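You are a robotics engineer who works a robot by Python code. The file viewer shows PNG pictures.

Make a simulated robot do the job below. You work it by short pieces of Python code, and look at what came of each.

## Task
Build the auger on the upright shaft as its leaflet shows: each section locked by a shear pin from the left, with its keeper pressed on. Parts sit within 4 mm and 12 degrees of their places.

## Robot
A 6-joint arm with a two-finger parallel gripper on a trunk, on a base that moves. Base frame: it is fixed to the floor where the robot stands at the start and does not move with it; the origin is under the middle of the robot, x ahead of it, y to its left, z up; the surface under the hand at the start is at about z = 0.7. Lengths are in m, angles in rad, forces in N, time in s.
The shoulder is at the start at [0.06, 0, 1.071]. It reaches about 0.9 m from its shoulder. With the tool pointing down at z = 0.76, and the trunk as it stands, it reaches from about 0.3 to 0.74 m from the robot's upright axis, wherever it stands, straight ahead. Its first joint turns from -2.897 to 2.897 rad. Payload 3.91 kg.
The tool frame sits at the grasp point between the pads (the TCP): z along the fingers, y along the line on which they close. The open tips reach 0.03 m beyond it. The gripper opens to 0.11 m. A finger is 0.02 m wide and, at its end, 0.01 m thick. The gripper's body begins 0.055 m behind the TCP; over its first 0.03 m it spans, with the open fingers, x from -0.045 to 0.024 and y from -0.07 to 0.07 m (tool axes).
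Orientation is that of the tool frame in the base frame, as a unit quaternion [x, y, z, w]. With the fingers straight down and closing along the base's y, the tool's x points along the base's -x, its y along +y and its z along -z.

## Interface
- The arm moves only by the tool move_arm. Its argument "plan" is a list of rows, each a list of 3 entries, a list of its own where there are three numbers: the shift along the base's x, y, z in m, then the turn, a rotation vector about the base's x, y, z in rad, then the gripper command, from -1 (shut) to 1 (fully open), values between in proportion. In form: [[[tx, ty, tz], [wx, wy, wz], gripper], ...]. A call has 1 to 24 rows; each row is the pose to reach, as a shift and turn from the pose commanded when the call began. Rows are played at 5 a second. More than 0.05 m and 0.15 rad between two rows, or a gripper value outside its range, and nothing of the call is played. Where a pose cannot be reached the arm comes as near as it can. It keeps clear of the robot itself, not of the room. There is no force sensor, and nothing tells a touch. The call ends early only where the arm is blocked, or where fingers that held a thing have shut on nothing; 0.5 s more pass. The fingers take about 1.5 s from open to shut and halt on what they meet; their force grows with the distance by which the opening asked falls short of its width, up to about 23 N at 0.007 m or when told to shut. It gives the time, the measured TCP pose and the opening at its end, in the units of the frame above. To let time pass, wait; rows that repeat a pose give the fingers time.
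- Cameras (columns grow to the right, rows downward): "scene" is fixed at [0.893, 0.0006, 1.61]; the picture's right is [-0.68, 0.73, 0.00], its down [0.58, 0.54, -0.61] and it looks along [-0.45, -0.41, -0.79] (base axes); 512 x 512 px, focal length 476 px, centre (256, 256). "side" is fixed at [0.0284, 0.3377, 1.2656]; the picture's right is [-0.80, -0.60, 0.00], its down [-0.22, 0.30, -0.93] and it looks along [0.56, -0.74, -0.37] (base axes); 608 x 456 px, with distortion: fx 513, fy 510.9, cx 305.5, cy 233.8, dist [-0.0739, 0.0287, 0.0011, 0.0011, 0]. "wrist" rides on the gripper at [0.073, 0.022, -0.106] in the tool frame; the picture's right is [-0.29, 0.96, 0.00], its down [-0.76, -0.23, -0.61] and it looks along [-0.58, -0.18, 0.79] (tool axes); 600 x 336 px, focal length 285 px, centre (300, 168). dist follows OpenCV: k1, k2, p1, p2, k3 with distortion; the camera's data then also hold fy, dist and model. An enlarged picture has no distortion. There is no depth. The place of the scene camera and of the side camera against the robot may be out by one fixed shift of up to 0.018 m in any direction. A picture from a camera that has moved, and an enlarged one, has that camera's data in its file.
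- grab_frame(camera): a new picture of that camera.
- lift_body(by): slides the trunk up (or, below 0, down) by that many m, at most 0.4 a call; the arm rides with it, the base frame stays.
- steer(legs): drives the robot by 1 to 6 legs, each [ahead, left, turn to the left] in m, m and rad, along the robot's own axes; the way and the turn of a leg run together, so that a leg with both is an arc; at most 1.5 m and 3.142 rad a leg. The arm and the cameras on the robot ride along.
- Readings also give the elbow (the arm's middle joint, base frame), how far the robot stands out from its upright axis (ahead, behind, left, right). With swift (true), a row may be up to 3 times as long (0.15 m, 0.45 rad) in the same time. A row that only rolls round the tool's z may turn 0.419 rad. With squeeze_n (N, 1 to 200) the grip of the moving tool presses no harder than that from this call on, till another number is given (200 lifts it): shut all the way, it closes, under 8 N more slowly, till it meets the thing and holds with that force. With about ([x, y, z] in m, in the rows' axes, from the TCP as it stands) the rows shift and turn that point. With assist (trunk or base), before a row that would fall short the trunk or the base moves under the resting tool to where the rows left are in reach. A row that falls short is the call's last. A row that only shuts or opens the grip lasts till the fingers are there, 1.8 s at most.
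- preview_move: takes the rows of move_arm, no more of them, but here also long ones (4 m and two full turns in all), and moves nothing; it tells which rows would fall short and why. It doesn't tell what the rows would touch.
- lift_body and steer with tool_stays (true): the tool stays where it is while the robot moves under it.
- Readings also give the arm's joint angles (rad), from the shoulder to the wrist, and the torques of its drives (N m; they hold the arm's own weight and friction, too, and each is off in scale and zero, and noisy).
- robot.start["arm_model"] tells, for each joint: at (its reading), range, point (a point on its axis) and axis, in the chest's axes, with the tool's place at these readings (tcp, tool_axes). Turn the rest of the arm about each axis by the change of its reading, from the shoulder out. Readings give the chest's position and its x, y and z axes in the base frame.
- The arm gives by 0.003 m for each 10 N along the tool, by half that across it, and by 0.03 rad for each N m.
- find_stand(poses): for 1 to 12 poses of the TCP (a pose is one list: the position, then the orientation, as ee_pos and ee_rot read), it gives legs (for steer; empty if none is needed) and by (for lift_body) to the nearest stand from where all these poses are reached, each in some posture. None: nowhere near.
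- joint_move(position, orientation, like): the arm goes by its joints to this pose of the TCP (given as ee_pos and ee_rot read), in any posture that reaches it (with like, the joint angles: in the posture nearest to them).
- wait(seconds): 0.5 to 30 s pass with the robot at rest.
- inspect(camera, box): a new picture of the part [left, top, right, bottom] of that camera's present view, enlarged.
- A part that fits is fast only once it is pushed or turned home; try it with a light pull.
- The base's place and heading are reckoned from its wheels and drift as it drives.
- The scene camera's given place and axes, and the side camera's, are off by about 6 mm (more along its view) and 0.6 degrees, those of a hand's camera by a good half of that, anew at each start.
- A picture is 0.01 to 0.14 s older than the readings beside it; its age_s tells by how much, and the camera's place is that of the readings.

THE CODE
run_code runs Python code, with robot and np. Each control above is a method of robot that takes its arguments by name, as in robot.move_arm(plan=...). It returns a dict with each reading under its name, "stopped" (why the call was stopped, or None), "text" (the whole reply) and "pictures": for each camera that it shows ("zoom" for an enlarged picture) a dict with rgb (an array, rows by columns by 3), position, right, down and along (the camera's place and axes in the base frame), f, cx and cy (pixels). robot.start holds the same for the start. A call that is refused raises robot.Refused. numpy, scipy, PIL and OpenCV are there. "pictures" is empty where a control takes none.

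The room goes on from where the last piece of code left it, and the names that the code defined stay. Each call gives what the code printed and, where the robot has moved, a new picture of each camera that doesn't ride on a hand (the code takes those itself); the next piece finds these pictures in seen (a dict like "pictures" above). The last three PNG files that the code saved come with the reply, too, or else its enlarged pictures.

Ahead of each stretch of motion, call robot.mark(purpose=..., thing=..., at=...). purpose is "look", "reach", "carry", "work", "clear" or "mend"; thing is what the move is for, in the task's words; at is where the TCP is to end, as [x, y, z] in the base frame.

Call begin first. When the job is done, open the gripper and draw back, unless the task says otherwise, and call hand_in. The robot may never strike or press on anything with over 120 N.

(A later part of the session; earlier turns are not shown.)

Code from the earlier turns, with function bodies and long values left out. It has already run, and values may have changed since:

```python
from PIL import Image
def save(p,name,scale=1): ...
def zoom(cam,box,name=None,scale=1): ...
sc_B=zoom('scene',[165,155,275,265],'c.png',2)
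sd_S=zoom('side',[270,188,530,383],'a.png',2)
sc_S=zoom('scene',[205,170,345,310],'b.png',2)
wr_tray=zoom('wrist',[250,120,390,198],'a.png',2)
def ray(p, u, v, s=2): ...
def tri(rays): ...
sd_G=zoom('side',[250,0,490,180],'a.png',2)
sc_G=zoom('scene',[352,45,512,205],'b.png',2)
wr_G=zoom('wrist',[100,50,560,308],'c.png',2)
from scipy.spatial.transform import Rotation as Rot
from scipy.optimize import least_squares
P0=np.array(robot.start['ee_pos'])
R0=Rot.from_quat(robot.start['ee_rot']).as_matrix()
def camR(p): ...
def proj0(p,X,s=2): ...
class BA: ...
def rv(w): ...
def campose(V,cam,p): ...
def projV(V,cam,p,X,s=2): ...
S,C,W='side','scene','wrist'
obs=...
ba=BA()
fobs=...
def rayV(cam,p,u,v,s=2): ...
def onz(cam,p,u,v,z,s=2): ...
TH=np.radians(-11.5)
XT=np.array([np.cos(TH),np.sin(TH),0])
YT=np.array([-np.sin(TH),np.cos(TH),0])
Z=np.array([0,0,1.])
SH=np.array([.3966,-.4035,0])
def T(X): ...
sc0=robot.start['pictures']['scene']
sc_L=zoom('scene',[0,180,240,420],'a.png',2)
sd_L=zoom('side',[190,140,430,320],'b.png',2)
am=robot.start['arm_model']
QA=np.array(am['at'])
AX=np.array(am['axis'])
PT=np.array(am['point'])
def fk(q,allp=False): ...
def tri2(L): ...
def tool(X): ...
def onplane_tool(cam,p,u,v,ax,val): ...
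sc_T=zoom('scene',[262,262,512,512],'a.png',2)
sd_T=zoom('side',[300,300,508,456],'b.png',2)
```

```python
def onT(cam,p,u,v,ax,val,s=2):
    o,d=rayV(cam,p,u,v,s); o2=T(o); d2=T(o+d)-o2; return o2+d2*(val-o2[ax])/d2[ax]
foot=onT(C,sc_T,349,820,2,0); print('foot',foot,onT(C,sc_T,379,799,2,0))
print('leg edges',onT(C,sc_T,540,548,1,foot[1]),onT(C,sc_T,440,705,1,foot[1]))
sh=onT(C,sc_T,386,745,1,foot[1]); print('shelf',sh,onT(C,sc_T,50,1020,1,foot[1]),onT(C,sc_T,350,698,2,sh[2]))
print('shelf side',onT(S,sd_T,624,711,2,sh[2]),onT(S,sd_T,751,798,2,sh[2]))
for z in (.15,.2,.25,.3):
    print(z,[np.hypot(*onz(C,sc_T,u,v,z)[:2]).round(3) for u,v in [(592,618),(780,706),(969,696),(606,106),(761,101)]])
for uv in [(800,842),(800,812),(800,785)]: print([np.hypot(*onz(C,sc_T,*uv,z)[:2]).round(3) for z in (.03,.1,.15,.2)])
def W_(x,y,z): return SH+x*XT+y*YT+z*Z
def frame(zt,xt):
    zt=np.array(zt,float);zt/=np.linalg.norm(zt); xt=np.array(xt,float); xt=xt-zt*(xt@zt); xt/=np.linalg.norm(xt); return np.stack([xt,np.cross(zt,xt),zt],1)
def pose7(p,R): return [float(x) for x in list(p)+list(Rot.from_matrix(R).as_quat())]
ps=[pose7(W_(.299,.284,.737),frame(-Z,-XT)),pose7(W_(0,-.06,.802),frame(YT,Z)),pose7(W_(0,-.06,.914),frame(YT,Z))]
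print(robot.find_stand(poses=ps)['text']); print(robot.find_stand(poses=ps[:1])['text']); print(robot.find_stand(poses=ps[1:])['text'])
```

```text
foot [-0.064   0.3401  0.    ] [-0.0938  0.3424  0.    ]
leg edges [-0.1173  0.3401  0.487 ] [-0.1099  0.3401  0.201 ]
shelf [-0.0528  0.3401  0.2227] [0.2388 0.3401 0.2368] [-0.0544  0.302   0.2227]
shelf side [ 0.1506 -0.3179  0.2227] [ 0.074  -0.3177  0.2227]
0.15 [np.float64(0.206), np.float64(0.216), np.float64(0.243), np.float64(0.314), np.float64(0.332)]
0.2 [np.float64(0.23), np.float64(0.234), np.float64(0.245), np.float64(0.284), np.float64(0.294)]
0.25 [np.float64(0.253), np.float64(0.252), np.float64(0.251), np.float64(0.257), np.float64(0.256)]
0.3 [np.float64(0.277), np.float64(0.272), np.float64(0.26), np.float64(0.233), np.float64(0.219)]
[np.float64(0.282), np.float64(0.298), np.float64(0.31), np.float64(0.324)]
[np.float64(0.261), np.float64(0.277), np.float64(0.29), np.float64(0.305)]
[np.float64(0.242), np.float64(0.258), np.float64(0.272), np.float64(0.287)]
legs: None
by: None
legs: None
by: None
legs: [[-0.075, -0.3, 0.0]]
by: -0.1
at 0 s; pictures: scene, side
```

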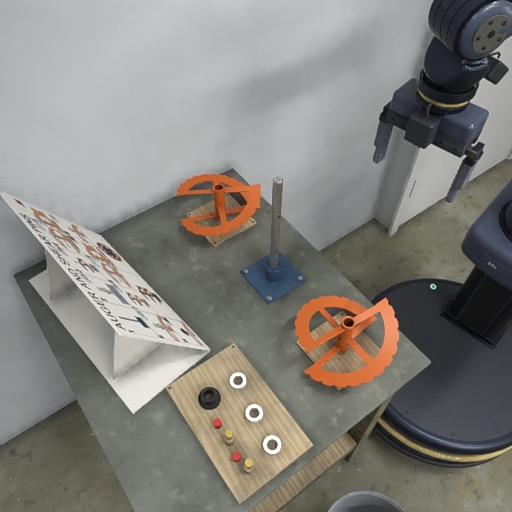

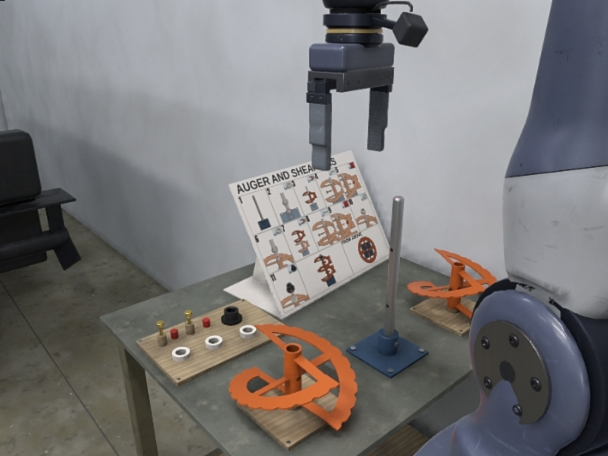

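```python
def Rz(a): return rv([0,0,a])
def Ry(a): return rv([0,a,0])
L1=np.hypot(.03,.364);L2=np.hypot(.03,.336);a1=np.arctan2(-.03,.364);a2=np.arctan2(.03,.336)
def ik(p,R,chest,head=0,flip=False):
    p=Rz(-head)@(p-chest);R=Rz(-head)@R
    w=p-.205*R[:,2]-[.06,0,0]; q1=-np.arctan2(w[1],w[0]); h=np.hypot(w[0],w[1]); d=np.hypot(h,w[2])
    c=(d*d-L1*L1-L2*L2)/(2*L1*L2)
    if abs(c)>1: return None
    e=np.arccos(c); q4=e-(a2-a1); q2=np.arctan2(h,w[2])-np.arctan2(L2*np.sin(e),L1+L2*np.cos(e))-a1
    M=(Rz(-q1)@Ry(q2+q4)).T@R
    a,b,g=Rot.from_matrix(M).as_euler('ZYZ')
    if flip: a,b,g=(a+2*np.pi)%(2*np.pi)-np.pi,-b,(g+2*np.pi)%(2*np.pi)-np.pi
    return np.array([q1,q2,0,q4,a,b,g])
print(ik(P0,R0,np.array([0,0,1.0706])))
def az(psi): psi=np.radians(psi); return np.cos(psi)*XT+np.sin(psi)*YT
def lean(psi,th):
    th=np.radians(th); u=az(psi); return frame(-u*np.sin(th)-Z*np.cos(th),u*np.cos(th)-Z*np.sin(th))
def at(G,R,g): return np.array(G)-R@np.array(g)
gR=[.0073,0,.027]; gS=[0,0,.02]
keys={'ring3':(W_(.235,.305,.709),lean(155,42),gR),'ring2':(W_(.227,.239,.709),lean(140,42),gR),
'ringtop':(W_(0,0,1.03),lean(215,42),gR),'ringbot':(W_(0,0,.746),lean(215,42),gR),
'B':(W_(0,-.217,.80),lean(155,42),gS),'Bup':(W_(0,-.217,.92),lean(155,42),gS),'Btop':(W_(0,0,1.11),lean(90,42),gS),'Bbot':(W_(0,0,.838),lean(90,42),gS),
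'p1':(W_(.293,.253,.776),lean(180,0),[0,0,0]),'p2':(W_(.2925,.3135,.776),lean(180,0),[0,0,0]),'p2up':(W_(.2925,.3135,.816),lean(270,0),[0,0,0]),
'k1':(W_(.294,.215,.737),lean(90,0),[0,0,0]),'k2':(W_(.299,.284,.737),lean(90,0),[0,0,0]),
'pin1':(W_(0,.045,.802),frame(-YT,Z),[0,0,0]),'pin2':(W_(0,.045,.914),frame(-YT,Z),[0,0,0]),
'kp1':(W_(0,-.067,.802),frame(YT,Z),[0,0,0]),'kp2':(W_(0,-.067,.914),frame(YT,Z),[0,0,0])}
for n,(G,R,g) in keys.items():
    print(n,*[None if (q:=ik(at(G,R,g),R,np.array([0,-.24,h]))) is None else np.round(q[[0,1,3,4,5,6]],2) for h in (1.0,1.14)])
```

```text
[ 0.5467  0.1302  0.      1.5834 -0.0028  1.4287 -0.5463]
ring3 [-0.34  1.22  1.18 -1.18  0.64  1.93] [-0.34  1.56  0.95 -1.33  0.61  2.11]
ring2 [-0.27  1.21  1.2  -1.11  0.76  2.03] [-0.27  1.55  0.98 -1.23  0.71  2.19]
ringtop [ 0.84  0.09  1.88  0.81  1.07 -1.62] [ 0.84  0.39  2.07  1.13  0.78 -2.13]
ringbot [ 0.84  0.87  2.06  1.65  0.69 -2.83] [0.84 1.33 1.87 1.94 0.75 3.07]
B [ 1.03  0.75  1.98  2.38  0.38 -2.71] [ 1.03  1.19  1.84  2.69  0.63 -3.07]
Bup [ 1.03  0.41  1.94  1.23  0.27 -1.52] [ 1.03  0.81  1.97  2.46  0.42 -2.8 ]
Btop [ 0.04  0.19  1.54 -0.72  1.55  1.8 ] [ 0.04  0.37  1.79 -0.77  1.24  2.09]
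Bbot [ 0.04  0.68  1.87 -0.92  0.98  2.42] [ 0.04  1.08  1.79 -1.15  0.81  2.77]
p1 [-0.04  1.41  0.39 -0.    1.34  0.24] [-0.04  1.73  0.16  0.    1.26  0.24]
p2 [-0.12  1.51  0.19  0.    1.45  0.32] None
p2up [-0.12  1.45  0.19  0.    1.5  -1.25] [-0.12  1.76 -0.05  0.    1.42 -1.25]
k1 [ 0.02  1.45  0.44 -0.    1.26  1.75] [ 0.02  1.81  0.09 -0.    1.23  1.75]
k2 [-0.08  1.56  0.19  0.    1.39  1.85] None
pin1 [-0.21  1.28  1.61 -1.17  1.67 -0.23] [-0.21  1.66  1.31 -1.17  1.64 -0.16]
pin2 [-0.21  0.97  1.75 -1.2   1.74 -0.4 ] [-0.21  1.35  1.56 -1.17  1.66 -0.21]
kp1 [0.99 1.38 1.17 0.87 1.98 0.44] [0.99 1.75 0.84 0.86 1.95 0.41]
kp2 [0.99 1.12 1.3  0.92 2.06 0.56] [0.99 1.45 1.12 0.87 1.96 0.43]
at 0 s; pictures: none, as the robot has not moved
```

```python
for rad in (.735,.745,.755,.765):
    tgt=np.array([rad,0,.80])
    r=robot.preview_move(plan=[[list(map(float,tgt-P0)),[0,0,0],1]]); print(rad,ik(tgt,R0,np.array([0,0,1.0706])),r['text'])
```

```text
0.735 [-0.0006  1.4983  0.      0.3532 -0.0021  1.2921  0.0012] every row is in reach
0.745 [-0.0006  1.5562  0.      0.2294 -0.002   1.358   0.001 ] every row is in reach
0.755 [-0.0006  1.6436  0.      0.0444 -0.002   1.4557  0.0008] every row is in reach
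0.765 None would fall short: row 1 (row 1: joint 3 at its end (1 is at the shoulder); short by 0.01 m and 0.0 rad; no clear posture reaches the last pose from here; it does with the base 0.1 m ahead and 0.0 to the left; it does with the tool turned by [0.367, -0.367, 0.0] rad about the base axes; with assist the robot looks for a place from which the rows are in reach)
at 0 s; pictures: scene, side
```

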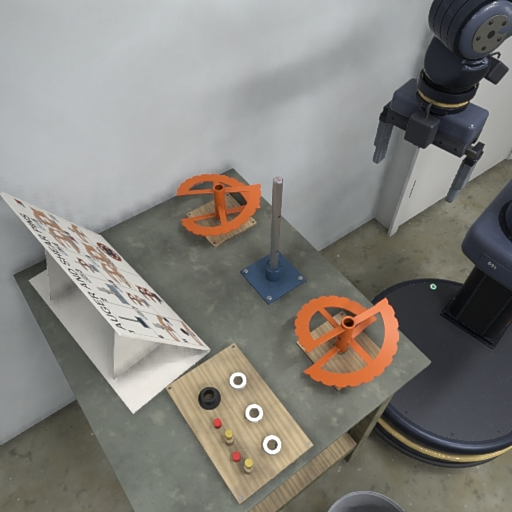

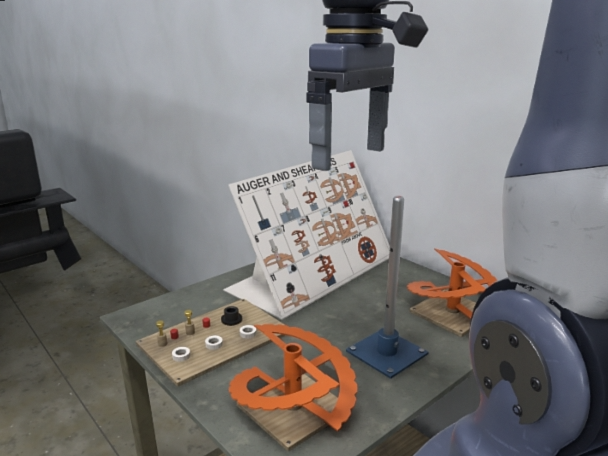

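```python
robot.mark(purpose='reach',thing='stand in front of the shaft, for the first spacer',at=[0.355,-0.42,1.153])
r=robot.steer(legs=[[0.0,-0.238,0.0]]); print(r['text']); st1=r
w1=robot.grab_frame(camera='wrist')['pictures']['wrist']; save(w1,'a.png',2)
P1=np.array(r['ee_pos']);R1=Rot.from_quat(r['ee_rot']).as_matrix()
print(R1.T@(w1['position']-P1)); print((R1.T@camR(w1)).T)
print(robot.grab_frame(camera='side')['pictures']['side']['position'])
```

```text
t: 2.0
ee_pos: [0.3589, -0.4, 1.1512]
ee_rot: [-0.004, 1.0, 0.0, 0.0]
width: 0.1099
joint angles: [0.546, 0.129, 0.0, 1.59, 0.0, 1.422, -0.546]
joint torques: [-0.12, -6.4, 0.03, -7.28, -0.01, 0.05, 0.07]
elbow: [0.0789, -0.2343, 1.4378]
trunk travel left (down, up): [-0.511, 0.079]
robot x, y, heading: [0.0039, -0.2292, 0.011]
stands out: [0.408, 0.296, 0.296, 0.296]
chest position: [0.0015, -0.2238, 1.0715]
chest axes: [[1.0, 0.0081, -0.0002], [-0.0081, 1.0, -0.0001], [0.0002, 0.0001, 1.0]]
[ 0.0738  0.0212 -0.1052]
[[-0.2896  0.9572  0.001 ]
 [-0.7605 -0.2294 -0.6075]
 [-0.5812 -0.1767  0.7944]]
[0.0284 0.3376 1.2656]
at 2 s; pictures: scene, side, a.png
```

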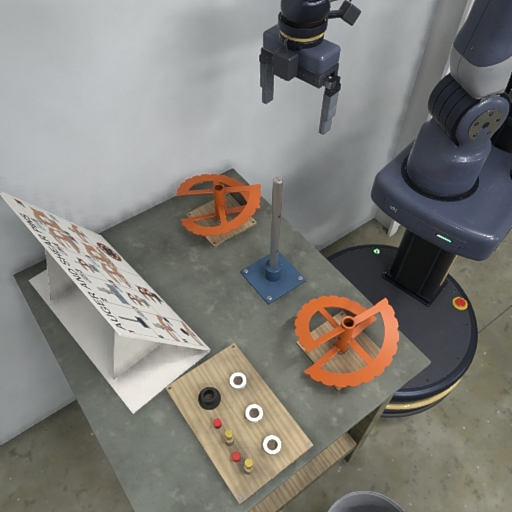

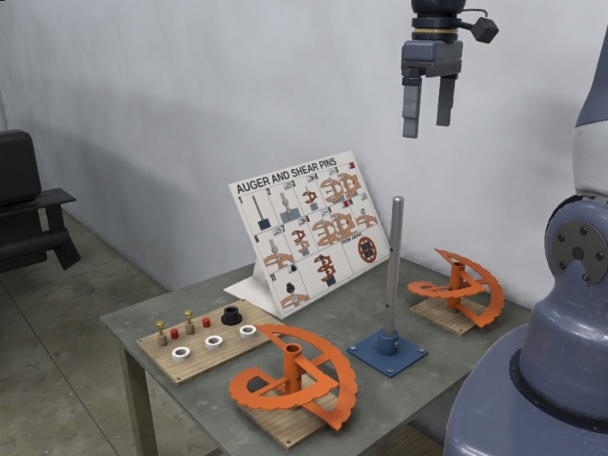

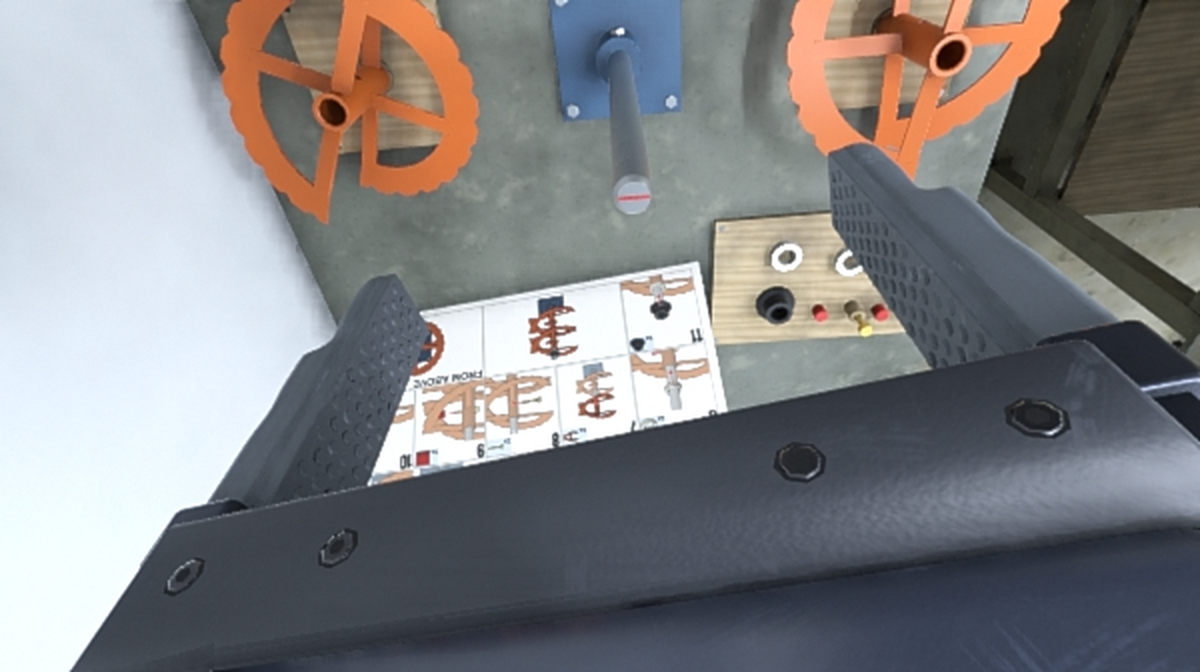

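```python
def inchest(r,X): return np.array(r['chest axes'])@(np.array(X)-r['chest position'])
print(inchest(robot.start,wr_G['position']),inchest(st1,w1['position']))
print(inchest(robot.start,P0),inchest(st1,P1))
print(np.array(robot.start['chest axes'])@camR(wr_G)); print(np.array(st1['chest axes'])@camR(w1))
from PIL import ImageDraw
def fullpix(cam,X,base=None):
    if cam==W: p=base if base is not None else robot.grab_frame(camera=W)['pictures'][W]
    else: p=robot.start['pictures'][cam]
    o,R=campose(ba.vals(),cam,p); c=(np.array(X)-o)@R; x,y=c[:2]/c[2]
    if cam==S:
        r2=x*x+y*y;k=1-.0739*r2+.0287*r2*r2; x,y=x*k+2*.0011*x*y+.0011*(r2+2*x*x),y*k+.0011*(r2+2*y*y)+2*.0011*x*y
        return 513*x+305.5,510.9*y+233.8
    return p['f']*x+p['cx'],p['f']*y+p['cy']
SZ={S:(608,456),C:(512,512),W:(600,336)}
def zat(cam,X,k=6,name=None):
    u,v=fullpix(cam,X); w,h=SZ[cam]; a,b=w/k/2,h/k/2
    u=min(max(u,a),w-a);v=min(max(v,b),h-b)
    p=zoom(cam,[int(round(u-a)),int(round(v-b)),int(round(u+a)),int(round(v+b))],name,2); p['cam']=cam; return p
sd_G1=zat(S,P1+[0,0,.03],3.5,'a.png'); sc_G1=zat(C,P1+[0,0,.03],4,'b.png'); wr1_S=zoom(W,[200,0,420,123],'c.png',2)
```

```text
[ 0.2798 -0.1562  0.1859] [ 0.2821 -0.1579  0.1849]
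[ 0.3545 -0.18    0.0824] [ 0.356  -0.1791  0.0798]
[[ 0.2889  0.7588  0.5838]
 [ 0.9574 -0.2297 -0.1752]
 [ 0.0012  0.6095 -0.7928]]
[[ 0.2897  0.7604  0.5814]
 [ 0.9572 -0.2296 -0.1766]
 [-0.0009  0.6076 -0.7943]]
at 2 s; pictures: a.png, b.png, c.png
```

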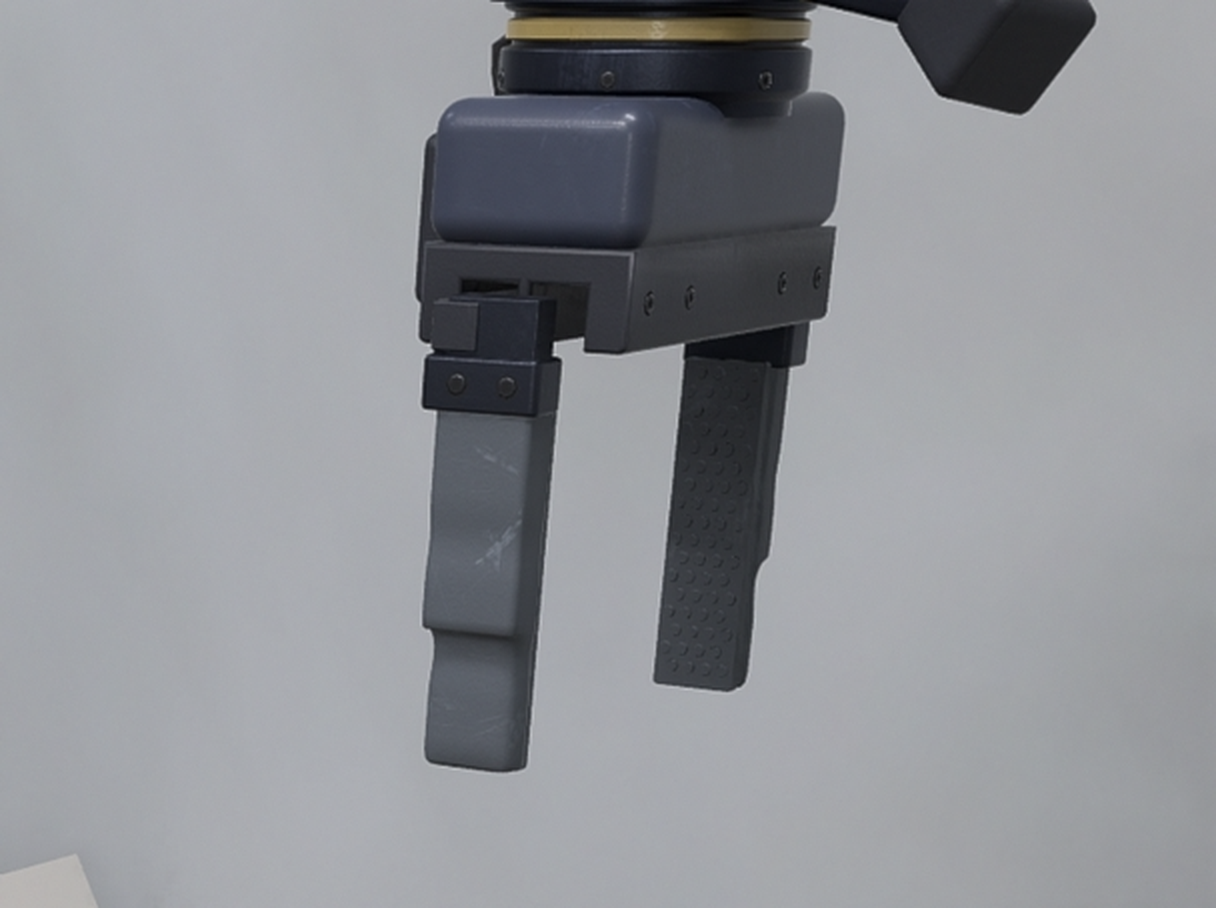

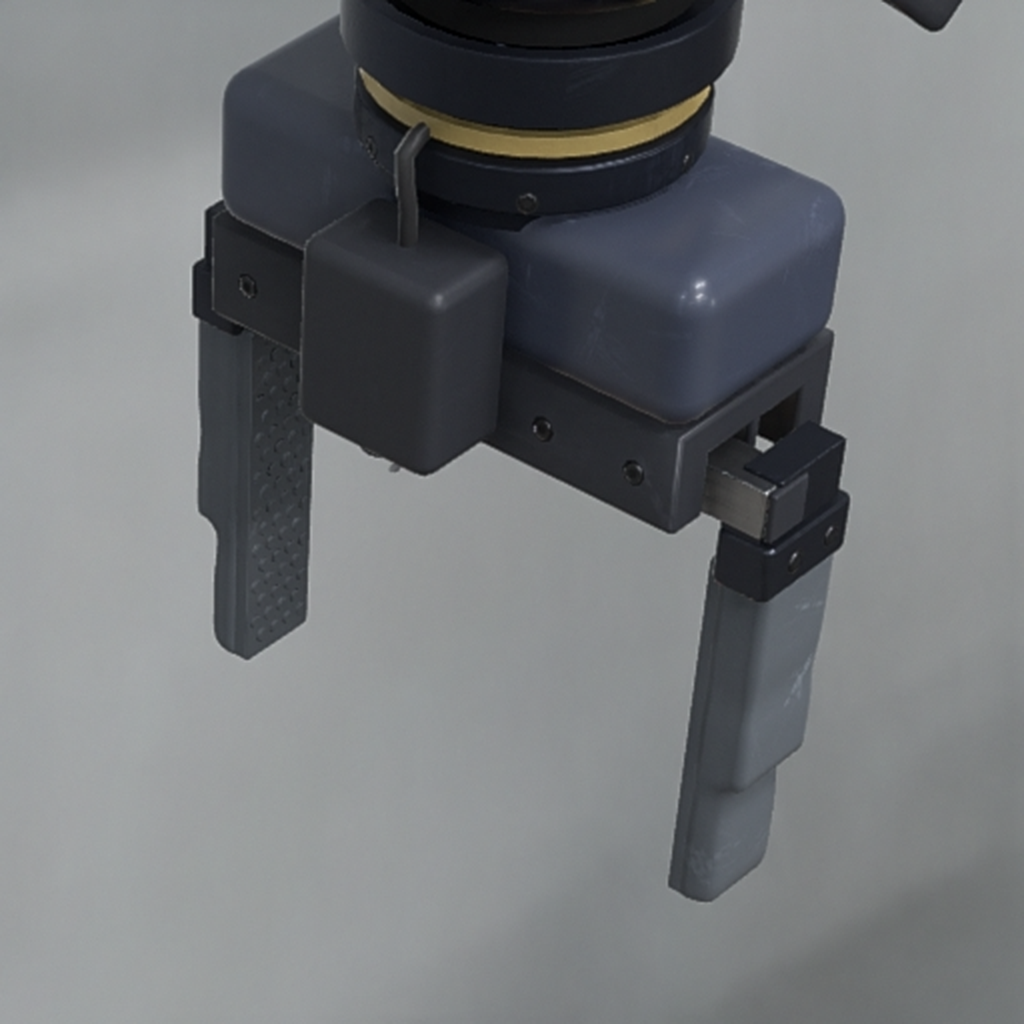

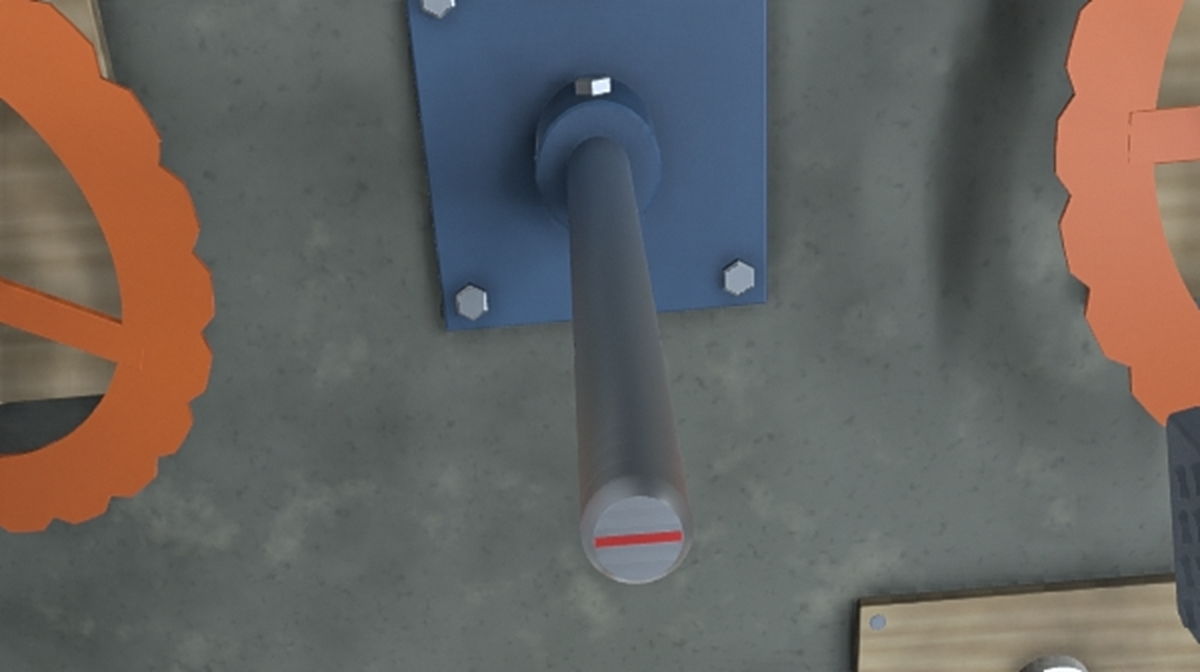

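```python
wr1_B=zoom(W,[70,0,290,123],'a.png',2); wr1_T=zoom(W,[330,100,470,178],'b.png',2); wr1_A=zoom(W,[370,0,590,123],'c.png',2)
```

```text
at 2 s; pictures: a.png, b.png, c.png
```

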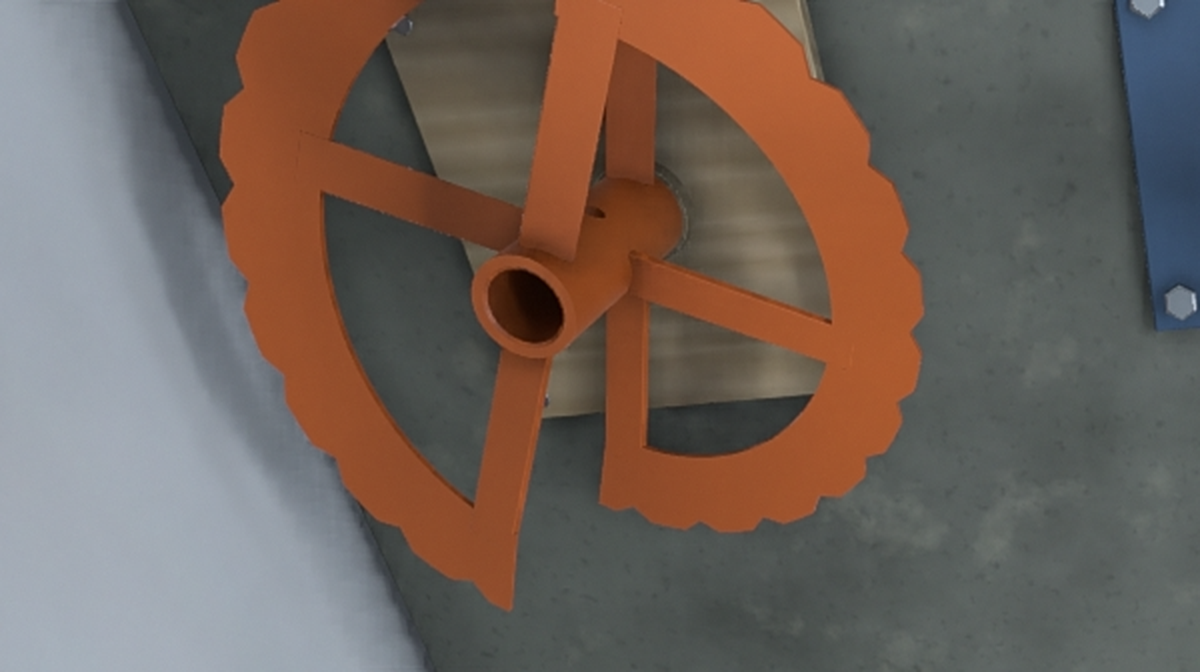

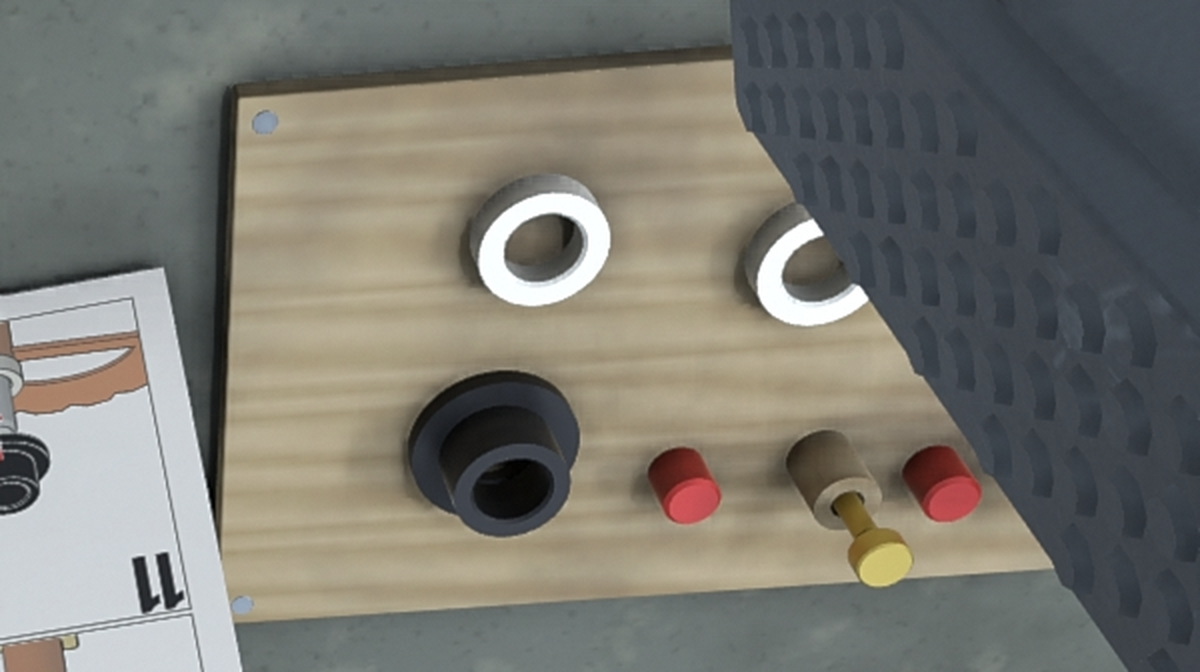

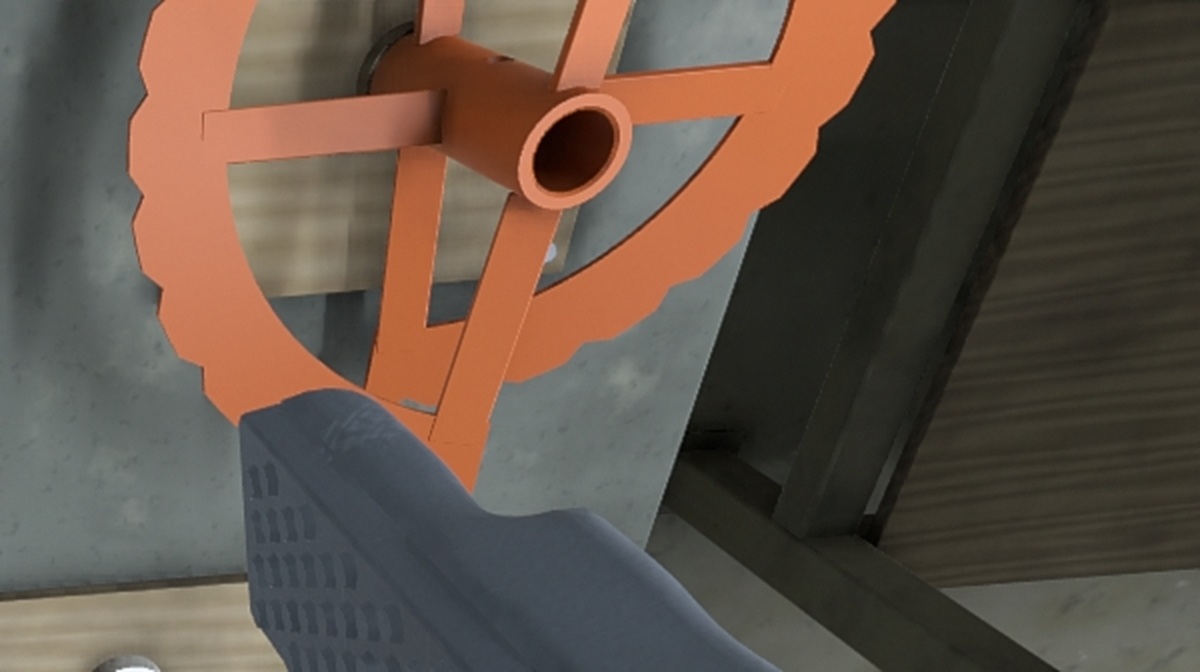

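```python
MN_p=np.array([.073,.022,-.106]); MN_R=Rot.from_matrix([R1.T@camR(w1),R0.T@camR(wr_G)]).mean().as_matrix()
FIX={c:(np.array(p['position']),camR(p)) for c,p in ((S,sd_S),(C,sc_S))}
ST=[]; OB=[]; PTS={}; 
def station(r,wp,cmd=None,weak=False):
    p=np.array(r['ee_pos']);R=Rot.from_quat(r['ee_rot']).as_matrix()
    Rc=camR(wp)@MN_R.T; pc=wp['position']-Rc@MN_p
    ST.append(dict(p=p,R=R,pc=pc,Rc=Rc,w=r['width'],q=np.array(r['joint angles']),trunk=r['trunk travel left (down, up)'][1],cmd=cmd,weak=weak,x=np.zeros(6),r=r)); return len(ST)-1
def ob(n,cam,p,u,v,k=None,sig=1.0,s=2):
    OB.append(dict(n=n,cam=cam,k=-1 if k is None else k,xy=[(u/s-p['cx'])/p['f'],(v/s-p['cy'])/p['f']],w=p['f']*s/sig))
station(robot.start,wr_G,weak=True); station(st1,w1)
for n,L in obs.items():
    PTS[n]=ba.par[n]['x'].copy()
    for cam,p,u,v in L: ob(n,cam,p,u,v,0 if cam==W else None, 2.0 if n[1] in 'tb' and n[0] in 'AB' and n[2] in '12' else 1.0)
for cam,p,sg,u,v in fobs: ob(('f',)+sg,cam,p,u,v,0,2.5)
for cam,p,sg,u,v in [(S,sd_G1,(-1,-1),653,683),(S,sd_G1,(1,-1),733,691),(S,sd_G1,(1,1),526,768),(C,sc_G1,(-1,-1),248,660),(C,sc_G1,(1,-1),306,621),(C,sc_G1,(-1,1),668,884)]: ob(('f',)+sg,cam,p,u,v,1,2.5)
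for k,cam,p,sx,L in [(0,S,sd_G,1,[(2,497,425),(1,548,419),(-1,661,402),(-2,703,395)]),(0,C,sc_G,-1,[(-2,259,471),(1,568,622),(2,664,669)]),
  (1,W,w1,1,[(2,1038,417),(1,800,461),(-1,338,547),(-2,184,575)]),(1,S,sd_G1,1,[(2,649,302),(1,690,297),(-1,783,283),(-2,818,278)]),(1,C,sc_G1,-1,[(-2,247,286),(1,542,428),(2,633,472)])]:
    for j,u,v in L: ob(('s',sx,j),cam,p,u,v,k,1.2)
PTS['b4']=W_(.045,-.045,.706); ob('b4',C,sc_S,297,738); PTS['n4']=W_(.18,.095,.705); ob('n4',W,wr_tray,110,178,0); ob('n4',C,sc_L,995,711)
for n,p,u,v in [('top',wr1_S,639,539.5),('b1',wr1_S,739,278),('b4',wr1_S,471,302),('Btop',wr1_B,524,306),('Atop',wr1_A,576,150),('ring1',wr1_T,544,249),('bush',wr1_T,512,490),('k1',wr1_T,693,500),('k2',wr1_T,953,499),('p1',wr1_T,885,564),('n3',wr1_T,242,605),('n4',wr1_T,265,122)]: ob(n,W,p,u,v,1)
ob('Bt1',W,wr1_B,510,611,1,2);ob('Bb1',W,wr1_B,599,501,1,2)
G=dict(side=np.zeros(6),scene=np.zeros(6),wrist=np.zeros(6),tool=np.array([.01,.001,.03,.023,.027,.048,-.065]),chest=np.array([.003,-.224,1.1496,.008]))
GMU={k:v.copy() for k,v in G.items()}
GSIG=dict(side=np.array([.012]*3+[.008]*3),scene=np.array([.012]*3+[.008]*3),wrist=np.array([.004]*3+[.006]*3),tool=np.array([.0004,.001,.0004,.002,.005,.005,.005]),chest=np.array([.01,.01,.01,.02]))
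def fk2(q):
    R=Rz(-q[0]); p=np.array([.06,0,0]); R=R@Ry(q[1]); p=p+R@[-.03,0,.364]; R=R@Ry(q[3]); p=p+R@[.03,0,.336]; R=R@Rz(q[4])@Ry(q[5])@Rz(q[6]); return p+R@[0,0,.205],R
def solve(verbose=True):
    names=list(PTS); K=len(ST); pi={n:i for i,n in enumerate(names)}
    gs=list(G); off=np.cumsum([0]+[len(G[g]) for g in gs]); n0=off[-1]
    x0=np.concatenate([G[g] for g in gs]+[s['x'] for s in ST]+[PTS[n] for n in names])
    xy=np.array([o['xy'] for o in OB]); w=np.array([o['w'] for o in OB]); kk=np.array([o['k'] for o in OB])
    ci=np.array([0 if o['cam']==S else 1 if o['cam']==C else 2+o['k'] for o in OB])
    isw=np.array([isinstance(o['n'],str) for o in OB]); wi=np.array([pi[o['n']] if isinstance(o['n'],str) else 0 for o in OB])
    A=np.zeros((len(OB),3,7));b=np.zeros((len(OB),3))
    for i,o in enumerate(OB):
        n=o['n']
        if isinstance(n,str): continue
        if n[0]=='f': A[i,0,0]=n[1];A[i,1,1]=n[2];A[i,2,2]=1;b[i,1]=n[2]*ST[o['k']]['w']/2
        else: A[i,0,3]=n[1];A[i,1,3+abs(n[2])]=np.sign(n[2]);A[i,2,6]=1
    Ps=np.array([s['p'] for s in ST]);Rs=np.array([s['R'] for s in ST])
    dc=np.array([np.r_[s['pc']-s['p'],Rot.from_matrix(s['Rc']@s['R'].T).as_rotvec()] for s in ST])
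    sg=np.array([[.02,.02,.0012,.003,.003,.03] if s['weak'] else [.0012]*3+[.003]*3 for s in ST])
    lev=[('ring1','ring2'),('ring2','ring3'),('k1','k2'),('p1','p2'),('Atop','Btop'),('n1','Bn2'),('n2','Bn3'),('n3','Bn1'),('n4','n1'),('b1','b3'),('b2','b4')]
    def f(x):
        g={n:x[off[i]:off[i+1]] for i,n in enumerate(gs)}; sx=x[n0:n0+6*K].reshape(K,6); X=x[n0+6*K:].reshape(-1,3)
        P=Ps+sx[:,:3]; R=Rot.from_rotvec(sx[:,3:]).as_matrix()@Rs
        mp=MN_p+g['wrist'][:3]; mR=rv(g['wrist'][3:])@MN_R
        O=np.vstack([FIX[S][0]+g[S][:3],FIX[C][0]+g[C][:3],P+R@mp]); RR=np.concatenate([[rv(g[S][3:])@FIX[S][1],rv(g[C][3:])@FIX[C][1]],R@mR])
        Xt=A@g['tool']+b; Xw=np.where(isw[:,None],X[wi],P[kk]+np.einsum('nij,nj->ni',R[kk],Xt))
        c=np.einsum('ni,nij->nj',Xw-O[ci],RR[ci]); r=((c[:,:2]/c[:,2:]-xy)*w[:,None]).ravel()
        ex=[(X[pi[a],2]-X[pi[b_],2])/.0003 for a,b_ in lev]+list(((X[pi['b1']]+X[pi['b2']]+X[pi['b3']]+X[pi['b4']])/4-X[pi['top']])[:2]/.0002)
        return np.concatenate([r,(sx/sg).ravel(),((sx-dc)/sg).ravel(),ex]+[(g[n]-GMU[n])/GSIG[n] for n in gs])
    o=least_squares(f,x0,loss='soft_l1',f_scale=2.0,x_scale=1e-3,max_nfev=30); x=o.x; sd=np.sqrt(np.diag(np.linalg.pinv(o.jac.T@o.jac,rcond=1e-18)))
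    for i,n in enumerate(gs): G[n]=x[off[i]:off[i+1]]
    for k,s in enumerate(ST): s['x']=x[n0+6*k:n0+6*k+6]; s['P']=s['p']+s['x'][:3]; s['Rt']=rv(s['x'][3:])@s['R']
    for i,n in enumerate(names): PTS[n]=x[n0+6*K+3*i:n0+6*K+3*i+3]
    r=o.fun[:2*len(OB)].reshape(-1,2)
    if verbose:
        print('rms',r.std().round(2),'bad',[(OB[i]['n'],OB[i]['cam'],OB[i]['k'],r[i].round(1).tolist()) for i in range(len(OB)) if np.abs(r[i]).max()>2.2])
        for n in gs[:4]: print(n,G[n])
        for n in ('top','ring3','Btop','k2'): print(n,PTS[n],1000*sd[n0+6*K+3*pi[n]:][:3])
solve()
for s in ST: print(s['x'],s['P'])
```

```text
rms 0.42 bad []
side [0.0042 0.0043 0.0054 0.003  0.0042 0.0039]
scene [ 0.0036  0.0015  0.0002  0.0026  0.0006 -0.004 ]
wrist [-0.0024 -0.0024  0.005   0.0042 -0.0048  0.0011]
tool [ 0.0097  0.0015  0.03    0.0236  0.0255  0.0465 -0.065 ]
top [ 0.3979 -0.3979  1.0062] [0.9675 0.9082 1.2985]
ring3 [ 0.6887 -0.1457  0.714 ] [2.9925 2.4072 3.5872]
Btop [ 0.3547 -0.6105  0.813 ] [1.0549 2.0749 2.7711]
k2 [ 0.7472 -0.1792  0.7199] [3.4413 2.2165 3.5474]
[ 0.0012  0.0046 -0.0017  0.0021 -0.0013  0.002 ] [ 0.3562 -0.1756  1.1512]
[-0.0006 -0.0006 -0.0001  0.0004  0.0003 -0.    ] [ 0.3583 -0.4006  1.1511]
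at 2 s; pictures: none, as the robot has not moved
```

```python
from scipy.ndimage import map_coordinates, gaussian_filter
def mount(): return MN_p+G['wrist'][:3], rv(G['wrist'][3:])@MN_R
def cpose(p):
    cam=p['cam']
    if cam!=W: return FIX[cam][0]+G[cam][:3], rv(G[cam][3:])@FIX[cam][1]
    s=ST[p['k']]; mp,mR=mount(); P,R=s.get('P',s['p']),s.get('Rt',s['R']); return P+R@mp,R@mR
def prj(p,X,s=2):
    o,R=cpose(p); c=(np.atleast_2d(X)-o)@R
    return s*np.stack([p['cx']+p['f']*c[:,0]/c[:,2],p['cy']+p['f']*c[:,1]/c[:,2]],1)
def ry(p,u,v,s=2):
    o,R=cpose(p); d=R@np.array([(u/s-p['cx'])/p['f'],(v/s-p['cy'])/p['f'],1]); return o,d/np.linalg.norm(d)
def fullpix(cam,X):
    o,R=cpose(dict(cam=cam,k=len(ST)-1)); c=(np.array(X)-o)@R; x,y=c[:2]/c[2]
    if cam==S:
        r2=x*x+y*y;k=1-.0739*r2+.0287*r2*r2; x,y=x*k+2*.0011*x*y+.0011*(r2+2*x*x),y*k+.0011*(r2+2*y*y)+2*.0011*x*y
        return 513*x+305.5,510.9*y+233.8
    return (476*x+256,476*y+256) if cam==C else (285*x+300,285*y+168)
def zat(cam,X,k=6,name=None):
    u,v=fullpix(cam,X); w,h=SZ[cam]; a,b=w/k/2,h/k/2
    u=min(max(u,a),w-a);v=min(max(v,b),h-b)
    p=zoom(cam,[int(round(u-a)),int(round(v-b)),int(round(u+a)),int(round(v+b))],name,2); p['cam']=cam; p['k']=len(ST)-1; return p
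def unit(v): v=np.array(v,float); return v/np.linalg.norm(v)
def circ(o,c,a,r,part='all',n=40):
    a=unit(a); e=o-c; u=e-a*(e@a); d=np.linalg.norm(u); u/=d; v=np.cross(a,u); lim=np.arccos(min(r/d,1))
    t={'all':np.linspace(-np.pi,np.pi,n,endpoint=False),'near':np.linspace(-lim,lim,n//2)*.92,'far':np.pi+np.linspace(-1,1,n//2)*(np.pi-lim)*.95}[part]
    return c+r*(np.outer(np.cos(t),u)+np.outer(np.sin(t),v)), -np.outer(np.sin(t),u)+np.outer(np.cos(t),v)
def sil(o,c,a,r,h0,h1,n=12,sides=(1,-1)):
    a=unit(a); e=o-c; u=e-a*(e@a); d=np.linalg.norm(u); u/=d; v=np.cross(a,u); t=np.arccos(min(r/d,1))
    X=np.vstack([c+r*(np.cos(t)*u+s*np.sin(t)*v)+np.outer(np.linspace(h0,h1,n),a) for s in sides]); return X,np.tile(a,(len(X),1))
def cat(L): return np.vstack([l[0] for l in L]),np.vstack([l[1] for l in L])
def efit(model,x0,pics,ch=None,rng=(8,4,2.5),sig=None,thr=2.0,scale=1e-3):
    x=np.array(x0,float); mu=x.copy(); ims=[]
    for p in pics:
        im=p['rgb'].astype(float); im=im if ch is None else (im@np.array(ch,float))[...,None]
        ims.append(gaussian_filter(im,(.7,.7,0)))
    for R_ in rng:
        E=[]
        for p,im in zip(pics,ims):
            X,Tn=model(x,cpose(p)[0],p); u=prj(p,X,1); t=prj(p,X+1e-4*Tn,1)-u; t/=np.linalg.norm(t,axis=1)[:,None]; nn=np.stack([-t[:,1],t[:,0]],1)
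            s=np.arange(-R_-.25,R_+.3,.25); v=0
            for dt in (-1.2,0,1.2):
                q=(u+dt*t)[:,None]+s[None,:,None]*nn[:,None]
                v=v+np.stack([map_coordinates(im[...,c],[q[...,1]-.5,q[...,0]-.5],order=3,mode='nearest',prefilter=False) for c in range(im.shape[2])],-1)/3
            g=np.linalg.norm(v[:,2:]-v[:,:-2],axis=2)*2; j=(g*np.exp(-.5*(s[1:-1]/(1.2*R_))**2)).argmax(1); ii=np.arange(len(j))
            H,Wd=im.shape[:2]; ok=(j>0)&(j<g.shape[1]-1)&(g[ii,j]>thr)&(u[:,0]>2)&(u[:,1]>2)&(u[:,0]<Wd-2)&(u[:,1]<H-2)
            j=np.clip(j,1,g.shape[1]-2); a,b,c=g[ii,j-1],g[ii,j],g[ii,j+1]; den=a-2*b+c; ok&=den<0; dl=np.clip(.5*(a-c)/np.where(den<0,den,-1),-2,2)
            E.append((u+nn*(s[1:-1][j]+.25*dl)[:,None],nn,ok))
        def f(x):
            r=[(((prj(p,model(x,cpose(p)[0],p)[0],1)-e)*nn).sum(1))[ok]*p.get('wt',1) for p,(e,nn,ok) in zip(pics,E)]
            if sig is not None: r.append((x-mu)/np.array(sig)*.3)
            return np.concatenate(r)
        o=least_squares(f,x,loss='cauchy',f_scale=max(.5,R_/6),x_scale=scale); x=o.x
    for p,e in zip(pics,E): p['ov']=prj(p,model(x,cpose(p)[0],p)[0],1); p['ok']=e[2]
    return x,round(float(np.median(np.abs(o.fun))),2)
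def show(pics,name,H=480,pad=25):
    out=[]
    for p in pics:
        u=p['ov']; h,w=p['rgb'].shape[:2]; l,t=np.maximum(u.min(0)-pad,0).astype(int); r,b=np.minimum(u.max(0)+pad,[w,h]).astype(int)
        k=min(H/(b-t),1.3*H/(r-l)); im=Image.fromarray(p['rgb'][t:b,l:r]).resize((int((r-l)*k),int((b-t)*k)),Image.LANCZOS); d=ImageDraw.Draw(im)
        for (x,y),ok in zip((u-[l,t])*k,p['ok']): d.ellipse([x-1.5,y-1.5,x+.5,y+.5],fill=(0,255,0) if ok else (0,120,255))
        out.append(im)
    M=Image.new('RGB',(sum(i.width for i in out),H)); x=0
    for i in out: M.paste(i,(x,0)); x+=i.width
    M.save(name)
def ring_m(x,o,p):
    c=x[:3]; return cat([circ(o,c,Z,x[3]),circ(o,c-Z*x[5],Z,x[3],'near'),circ(o,c-Z*.001,Z,x[4],'all'),sil(o,c,Z,x[3],-.01,-.002,5)])
pp=[zat(S,PTS['ring3']),zat(C,PTS['ring3'])]
print('ring',efit(ring_m,np.r_[PTS['ring3'],.019,.0115,.012],pp)); show(pp,'a.png')
def shaft_m(x,o,p): return sil(o,np.r_[x[:2],PTS['top'][2]],Z,x[2],-.08,-.008,30)
pp=[zat(S,PTS['top']-.04*Z),zat(C,PTS['top']-.04*Z)]
print('shaft',efit(shaft_m,np.r_[PTS['top'][:2],.01],pp))
def hub_m(x,o,p):
    c=x[:3]; a=np.r_[x[5:7],1]; return cat([circ(o,c,a,x[3]),circ(o,c-a*.001,a,x[4],'all'),sil(o,c,a,x[3],-.098,-.002,40)])
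for n,fn in (('Btop','b.png'),('Atop','c.png')):
    pp=[zat(S,PTS[n]-.05*Z),zat(C,PTS[n]-.05*Z)]
    print(n,PTS[n],efit(hub_m,np.r_[PTS[n],.0145,.011,0,0],pp,rng=(4,3,2))); show(pp,fn)
```

```text
code21:24: RuntimeWarning: invalid value encountered in arccos
  a=unit(a); e=o-c; u=e-a*(e@a); d=np.linalg.norm(u); u/=d; v=np.cross(a,u); lim=np.arccos(min(r/d,1))
code21:28: RuntimeWarning: invalid value encountered in arccos
  a=unit(a); e=o-c; u=e-a*(e@a); d=np.linalg.norm(u); u/=d; v=np.cross(a,u); t=np.arccos(min(r/d,1))
ring (array([ 0.6885, -0.1456,  0.7143,  0.0162,  0.0099,  0.0159]), 0.16)
shaft (array([ 0.3978, -0.3979,  0.0095]), 0.07)
Btop [ 0.3547 -0.6105  0.813 ] (array([ 0.3548, -0.6108,  0.8132,  0.0137,  0.0098, -0.0009, -0.0028]), 0.23)
Atop [ 0.4438 -0.1701  0.813 ] (array([ 0.4439, -0.1701,  0.8132,  0.0137,  0.0099, -0.0014,  0.0018]), 0.12)
at 2 s; pictures: a.png, b.png, c.png
```

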